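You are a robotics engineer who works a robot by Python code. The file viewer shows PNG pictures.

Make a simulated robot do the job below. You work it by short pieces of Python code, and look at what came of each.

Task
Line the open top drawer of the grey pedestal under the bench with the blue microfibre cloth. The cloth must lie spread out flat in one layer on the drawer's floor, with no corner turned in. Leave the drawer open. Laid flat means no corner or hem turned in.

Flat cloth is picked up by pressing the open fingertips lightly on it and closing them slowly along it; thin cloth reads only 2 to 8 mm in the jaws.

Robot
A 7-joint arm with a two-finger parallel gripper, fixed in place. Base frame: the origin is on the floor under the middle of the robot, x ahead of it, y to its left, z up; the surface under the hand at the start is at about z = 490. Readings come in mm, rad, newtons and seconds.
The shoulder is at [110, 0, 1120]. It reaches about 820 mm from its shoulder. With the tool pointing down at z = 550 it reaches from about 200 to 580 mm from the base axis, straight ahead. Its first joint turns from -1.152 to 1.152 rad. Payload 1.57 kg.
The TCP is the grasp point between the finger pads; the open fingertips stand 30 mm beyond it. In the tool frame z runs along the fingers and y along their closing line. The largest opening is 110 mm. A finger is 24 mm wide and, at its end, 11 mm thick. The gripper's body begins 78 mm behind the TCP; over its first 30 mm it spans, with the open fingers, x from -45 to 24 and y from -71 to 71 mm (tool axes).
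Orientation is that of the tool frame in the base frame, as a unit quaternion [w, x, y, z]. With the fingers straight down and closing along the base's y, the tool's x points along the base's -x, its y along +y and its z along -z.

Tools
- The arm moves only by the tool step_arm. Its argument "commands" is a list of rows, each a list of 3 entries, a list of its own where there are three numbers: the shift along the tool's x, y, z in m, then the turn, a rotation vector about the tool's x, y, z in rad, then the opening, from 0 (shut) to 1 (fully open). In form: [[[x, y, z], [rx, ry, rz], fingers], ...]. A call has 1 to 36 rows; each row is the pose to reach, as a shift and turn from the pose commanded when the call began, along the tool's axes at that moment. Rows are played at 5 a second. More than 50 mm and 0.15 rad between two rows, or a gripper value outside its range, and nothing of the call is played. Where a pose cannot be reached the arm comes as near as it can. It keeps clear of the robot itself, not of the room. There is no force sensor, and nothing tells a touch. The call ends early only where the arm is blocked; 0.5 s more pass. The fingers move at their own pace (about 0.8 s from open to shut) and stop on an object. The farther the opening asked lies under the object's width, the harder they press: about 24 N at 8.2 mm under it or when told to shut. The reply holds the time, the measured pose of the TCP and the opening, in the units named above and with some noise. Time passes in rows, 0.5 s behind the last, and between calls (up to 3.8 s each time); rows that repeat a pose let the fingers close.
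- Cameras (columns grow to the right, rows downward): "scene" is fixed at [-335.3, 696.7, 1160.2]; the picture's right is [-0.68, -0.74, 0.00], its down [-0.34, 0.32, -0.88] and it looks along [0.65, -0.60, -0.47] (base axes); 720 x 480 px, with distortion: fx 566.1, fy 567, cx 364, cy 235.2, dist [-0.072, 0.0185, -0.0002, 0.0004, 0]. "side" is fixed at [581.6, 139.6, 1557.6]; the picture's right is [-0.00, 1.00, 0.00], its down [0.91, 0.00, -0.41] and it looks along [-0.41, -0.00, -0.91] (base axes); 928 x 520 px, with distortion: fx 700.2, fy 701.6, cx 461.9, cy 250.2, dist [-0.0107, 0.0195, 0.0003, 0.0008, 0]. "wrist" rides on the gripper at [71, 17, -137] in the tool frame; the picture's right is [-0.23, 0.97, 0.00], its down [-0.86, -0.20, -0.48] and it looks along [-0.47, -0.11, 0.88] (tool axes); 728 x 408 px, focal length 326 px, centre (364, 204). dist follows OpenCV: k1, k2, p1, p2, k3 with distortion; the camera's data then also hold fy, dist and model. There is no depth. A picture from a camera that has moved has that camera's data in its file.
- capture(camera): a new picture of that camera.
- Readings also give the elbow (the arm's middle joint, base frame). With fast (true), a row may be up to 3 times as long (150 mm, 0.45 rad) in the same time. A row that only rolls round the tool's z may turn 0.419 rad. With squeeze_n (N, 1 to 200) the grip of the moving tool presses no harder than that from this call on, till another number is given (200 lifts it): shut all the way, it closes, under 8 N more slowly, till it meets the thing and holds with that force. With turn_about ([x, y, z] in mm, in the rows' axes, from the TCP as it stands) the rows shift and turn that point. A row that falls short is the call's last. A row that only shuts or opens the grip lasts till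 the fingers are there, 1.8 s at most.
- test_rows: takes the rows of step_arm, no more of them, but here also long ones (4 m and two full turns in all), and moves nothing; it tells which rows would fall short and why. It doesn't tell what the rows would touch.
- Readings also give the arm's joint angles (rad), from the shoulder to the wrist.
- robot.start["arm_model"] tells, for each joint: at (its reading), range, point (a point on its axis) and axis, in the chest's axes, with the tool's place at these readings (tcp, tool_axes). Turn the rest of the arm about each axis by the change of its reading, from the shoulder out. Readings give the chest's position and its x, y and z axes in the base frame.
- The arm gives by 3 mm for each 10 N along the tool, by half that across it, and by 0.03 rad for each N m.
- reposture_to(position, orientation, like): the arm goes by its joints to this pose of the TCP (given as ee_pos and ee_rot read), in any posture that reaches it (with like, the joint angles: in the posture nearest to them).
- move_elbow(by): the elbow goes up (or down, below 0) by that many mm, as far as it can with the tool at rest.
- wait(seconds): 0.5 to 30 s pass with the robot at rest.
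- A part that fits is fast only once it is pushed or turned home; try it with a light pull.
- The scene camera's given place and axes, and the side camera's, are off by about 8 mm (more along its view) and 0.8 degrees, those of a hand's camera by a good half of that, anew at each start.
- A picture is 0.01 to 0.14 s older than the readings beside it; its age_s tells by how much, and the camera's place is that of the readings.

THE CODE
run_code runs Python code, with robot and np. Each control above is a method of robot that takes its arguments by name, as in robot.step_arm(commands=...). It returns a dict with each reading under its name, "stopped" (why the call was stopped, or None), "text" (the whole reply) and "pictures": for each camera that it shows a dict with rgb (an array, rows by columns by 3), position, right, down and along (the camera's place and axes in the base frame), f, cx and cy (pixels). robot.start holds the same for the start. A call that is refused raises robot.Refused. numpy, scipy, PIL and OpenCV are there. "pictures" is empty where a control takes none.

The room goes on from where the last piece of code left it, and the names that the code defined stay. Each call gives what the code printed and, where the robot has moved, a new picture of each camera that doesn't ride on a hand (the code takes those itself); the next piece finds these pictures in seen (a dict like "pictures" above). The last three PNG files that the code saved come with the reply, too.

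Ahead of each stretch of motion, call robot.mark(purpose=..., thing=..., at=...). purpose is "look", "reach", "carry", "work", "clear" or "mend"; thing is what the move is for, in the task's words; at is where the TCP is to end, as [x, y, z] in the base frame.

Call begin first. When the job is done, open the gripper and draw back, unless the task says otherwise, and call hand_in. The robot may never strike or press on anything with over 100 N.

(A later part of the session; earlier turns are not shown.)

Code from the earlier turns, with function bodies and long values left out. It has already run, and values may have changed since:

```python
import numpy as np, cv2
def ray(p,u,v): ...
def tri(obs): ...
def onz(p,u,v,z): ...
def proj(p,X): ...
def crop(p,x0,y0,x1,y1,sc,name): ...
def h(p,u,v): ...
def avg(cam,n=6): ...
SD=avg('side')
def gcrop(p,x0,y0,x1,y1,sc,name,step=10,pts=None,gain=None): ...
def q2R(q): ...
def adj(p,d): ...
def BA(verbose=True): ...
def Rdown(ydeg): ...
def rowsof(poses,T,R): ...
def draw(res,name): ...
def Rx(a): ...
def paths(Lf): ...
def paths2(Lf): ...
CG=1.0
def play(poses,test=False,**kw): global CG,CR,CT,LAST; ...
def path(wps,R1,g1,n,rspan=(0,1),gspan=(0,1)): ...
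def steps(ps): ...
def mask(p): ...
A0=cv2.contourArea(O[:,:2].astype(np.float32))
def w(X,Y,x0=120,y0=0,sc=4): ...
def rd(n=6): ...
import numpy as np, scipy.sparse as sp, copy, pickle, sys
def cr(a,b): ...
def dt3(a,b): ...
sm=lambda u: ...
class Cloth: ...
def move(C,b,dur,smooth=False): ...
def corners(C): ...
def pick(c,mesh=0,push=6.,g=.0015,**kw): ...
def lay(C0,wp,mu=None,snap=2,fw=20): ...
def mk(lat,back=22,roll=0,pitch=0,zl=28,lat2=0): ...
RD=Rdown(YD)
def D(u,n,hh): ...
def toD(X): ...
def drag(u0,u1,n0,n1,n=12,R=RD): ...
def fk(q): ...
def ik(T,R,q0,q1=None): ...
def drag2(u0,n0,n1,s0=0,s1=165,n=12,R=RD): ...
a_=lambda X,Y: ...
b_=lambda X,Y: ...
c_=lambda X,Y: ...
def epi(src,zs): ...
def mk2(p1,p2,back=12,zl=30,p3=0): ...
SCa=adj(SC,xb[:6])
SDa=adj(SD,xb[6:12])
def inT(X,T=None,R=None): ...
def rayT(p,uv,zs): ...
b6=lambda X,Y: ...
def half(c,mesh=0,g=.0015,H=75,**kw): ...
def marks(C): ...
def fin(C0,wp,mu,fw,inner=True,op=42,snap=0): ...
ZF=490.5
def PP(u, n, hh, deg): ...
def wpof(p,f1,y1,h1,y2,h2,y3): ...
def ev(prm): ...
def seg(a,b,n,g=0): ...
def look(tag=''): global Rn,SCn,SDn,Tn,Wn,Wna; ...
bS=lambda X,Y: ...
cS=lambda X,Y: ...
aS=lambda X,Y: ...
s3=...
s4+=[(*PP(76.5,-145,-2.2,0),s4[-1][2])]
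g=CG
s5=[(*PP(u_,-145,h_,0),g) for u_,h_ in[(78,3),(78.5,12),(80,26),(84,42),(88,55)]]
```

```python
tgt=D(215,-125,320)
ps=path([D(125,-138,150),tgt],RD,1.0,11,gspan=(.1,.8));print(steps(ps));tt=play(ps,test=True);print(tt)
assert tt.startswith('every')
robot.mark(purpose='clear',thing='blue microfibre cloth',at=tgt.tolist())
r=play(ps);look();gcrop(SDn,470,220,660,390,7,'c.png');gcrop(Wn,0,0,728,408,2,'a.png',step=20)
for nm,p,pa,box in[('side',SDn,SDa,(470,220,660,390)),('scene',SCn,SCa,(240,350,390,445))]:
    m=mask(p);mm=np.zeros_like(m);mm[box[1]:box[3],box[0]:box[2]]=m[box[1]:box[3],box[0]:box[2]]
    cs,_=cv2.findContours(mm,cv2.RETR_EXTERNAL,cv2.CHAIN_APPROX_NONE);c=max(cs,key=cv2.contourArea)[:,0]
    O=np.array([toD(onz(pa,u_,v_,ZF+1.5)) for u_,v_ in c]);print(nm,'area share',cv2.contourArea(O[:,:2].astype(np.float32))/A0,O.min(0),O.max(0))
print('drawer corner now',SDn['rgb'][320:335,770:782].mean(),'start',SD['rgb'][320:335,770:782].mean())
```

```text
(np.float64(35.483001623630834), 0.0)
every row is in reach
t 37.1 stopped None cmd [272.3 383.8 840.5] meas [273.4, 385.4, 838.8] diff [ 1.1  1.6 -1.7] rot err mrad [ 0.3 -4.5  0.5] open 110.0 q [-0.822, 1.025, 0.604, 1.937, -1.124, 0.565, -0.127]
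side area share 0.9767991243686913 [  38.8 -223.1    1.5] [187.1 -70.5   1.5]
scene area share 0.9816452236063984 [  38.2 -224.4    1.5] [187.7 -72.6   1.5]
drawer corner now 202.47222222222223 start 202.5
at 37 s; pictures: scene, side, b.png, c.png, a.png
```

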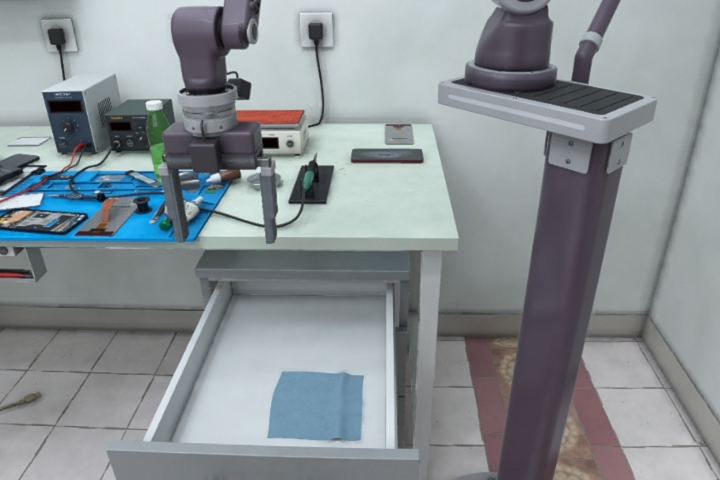

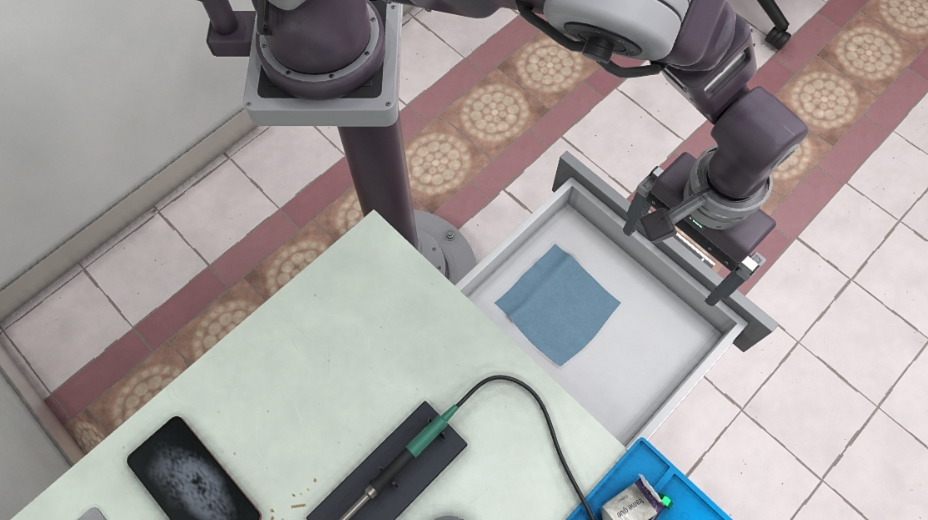

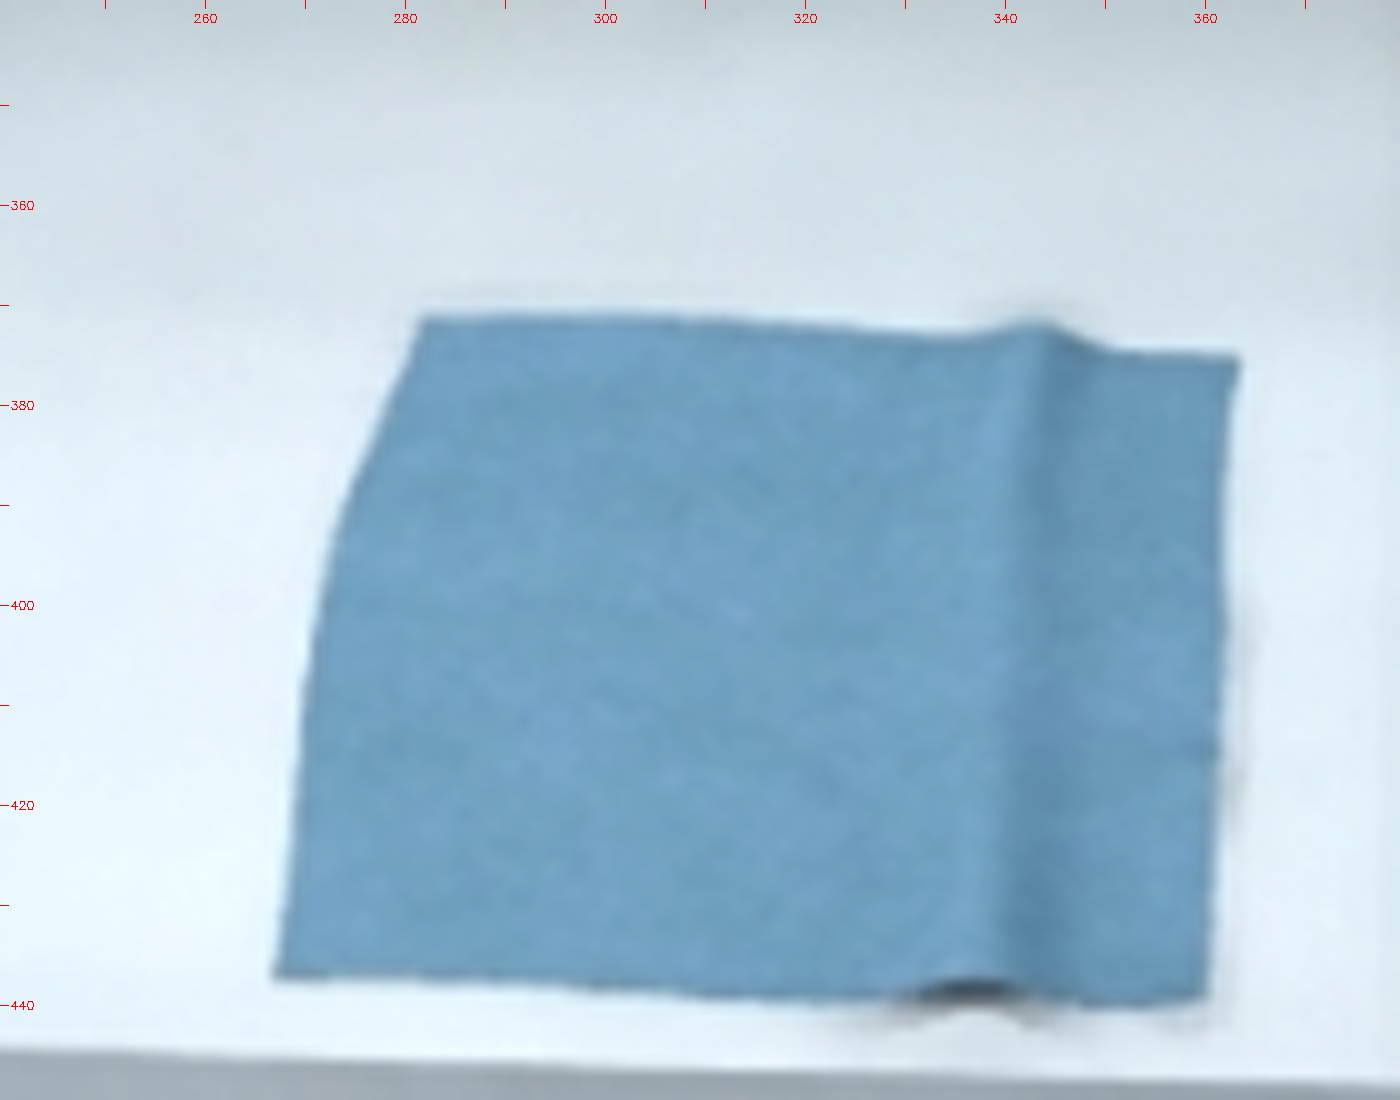

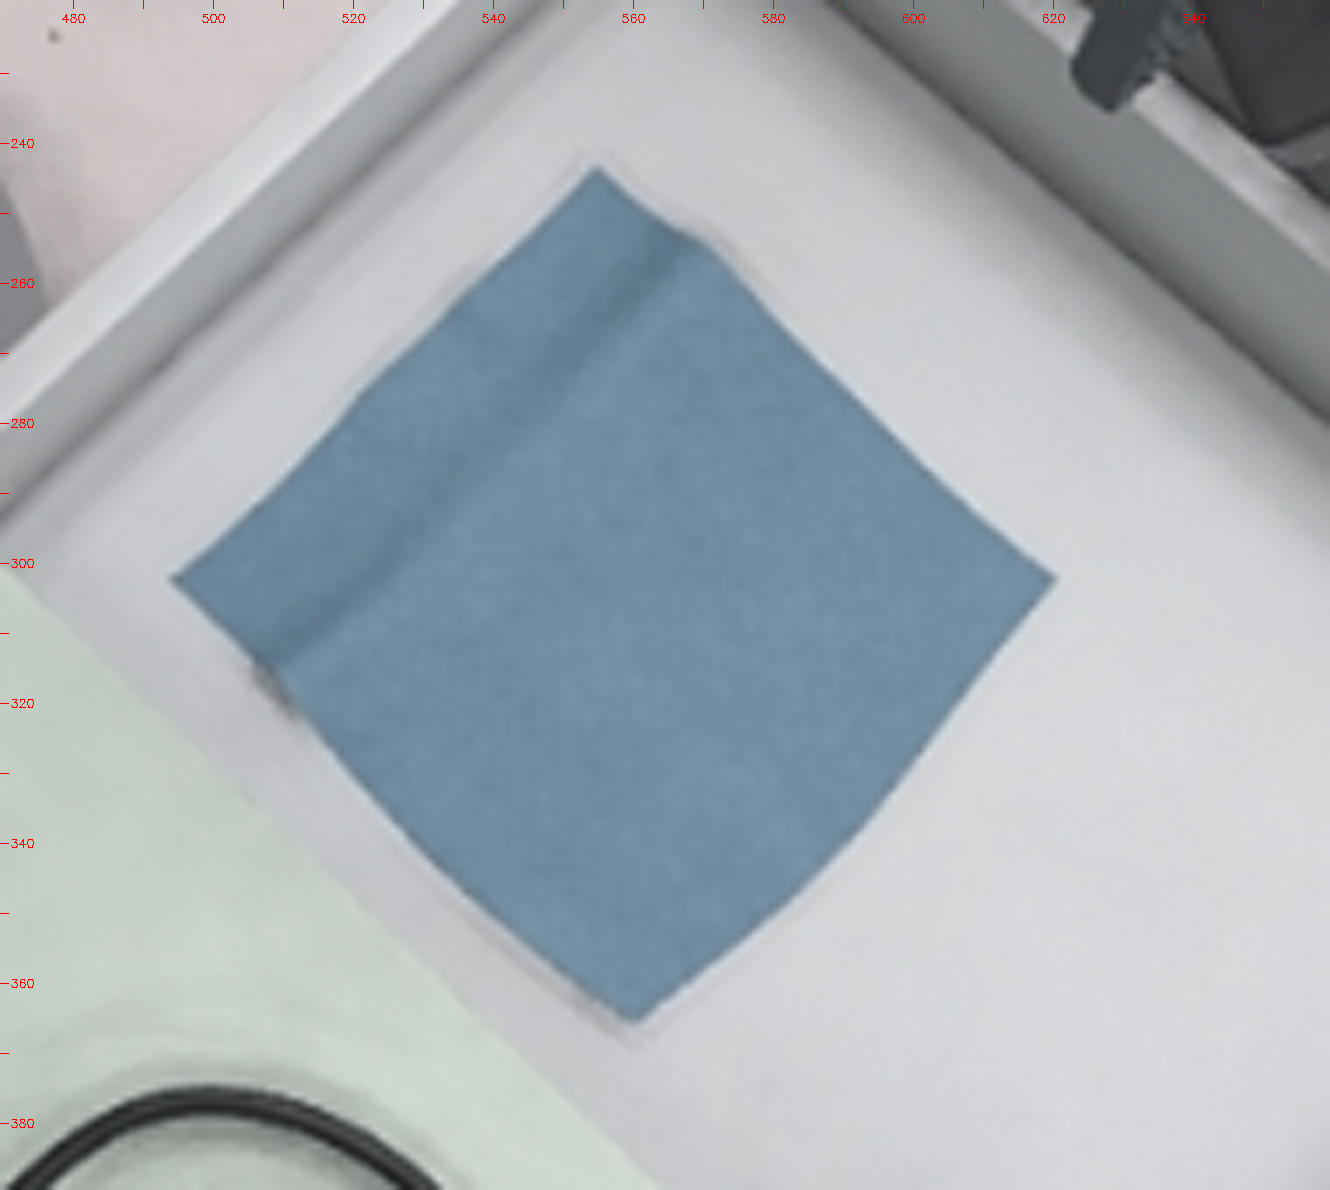

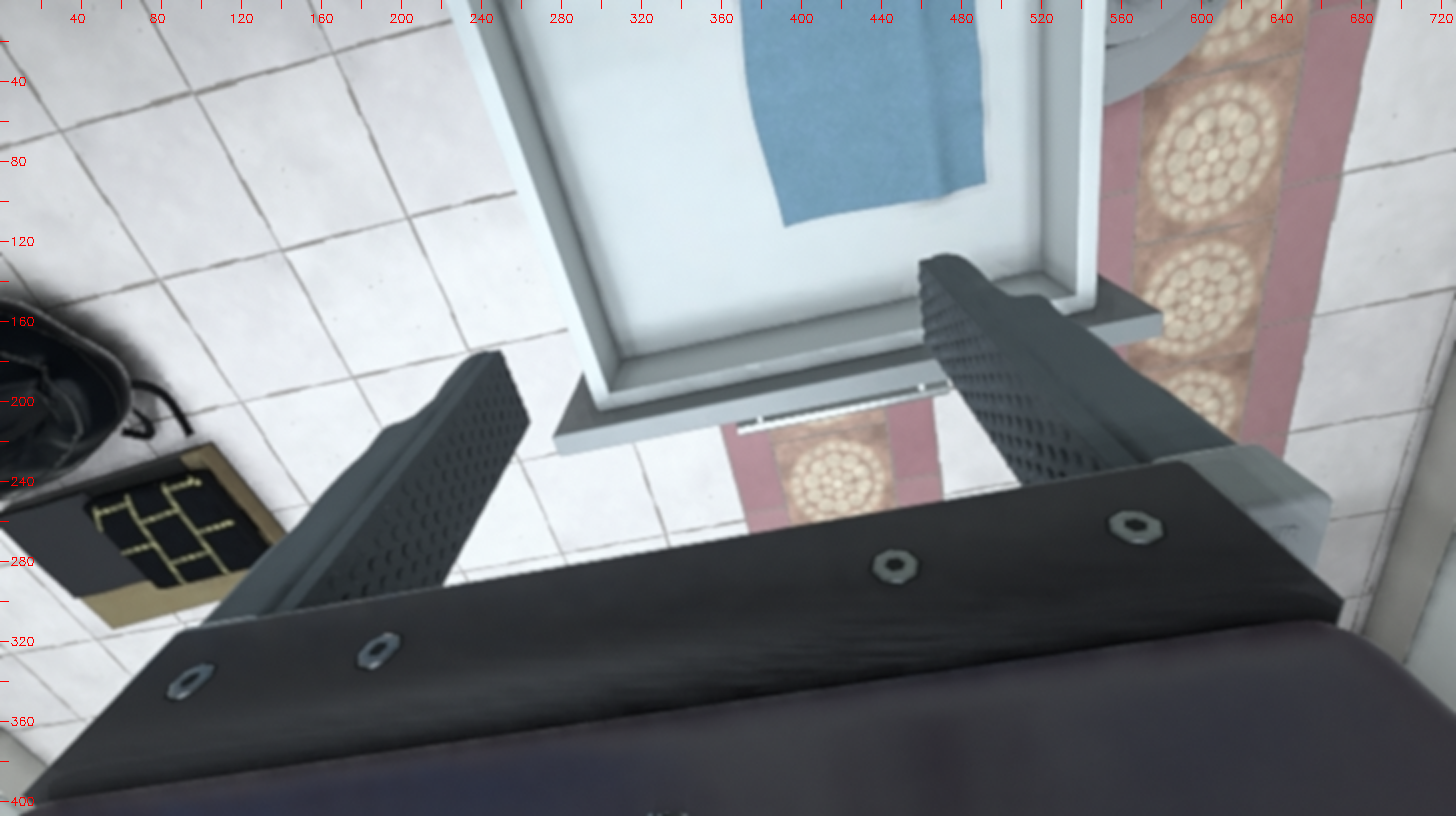

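Request:
hand_in()

```text
Handed in.
```

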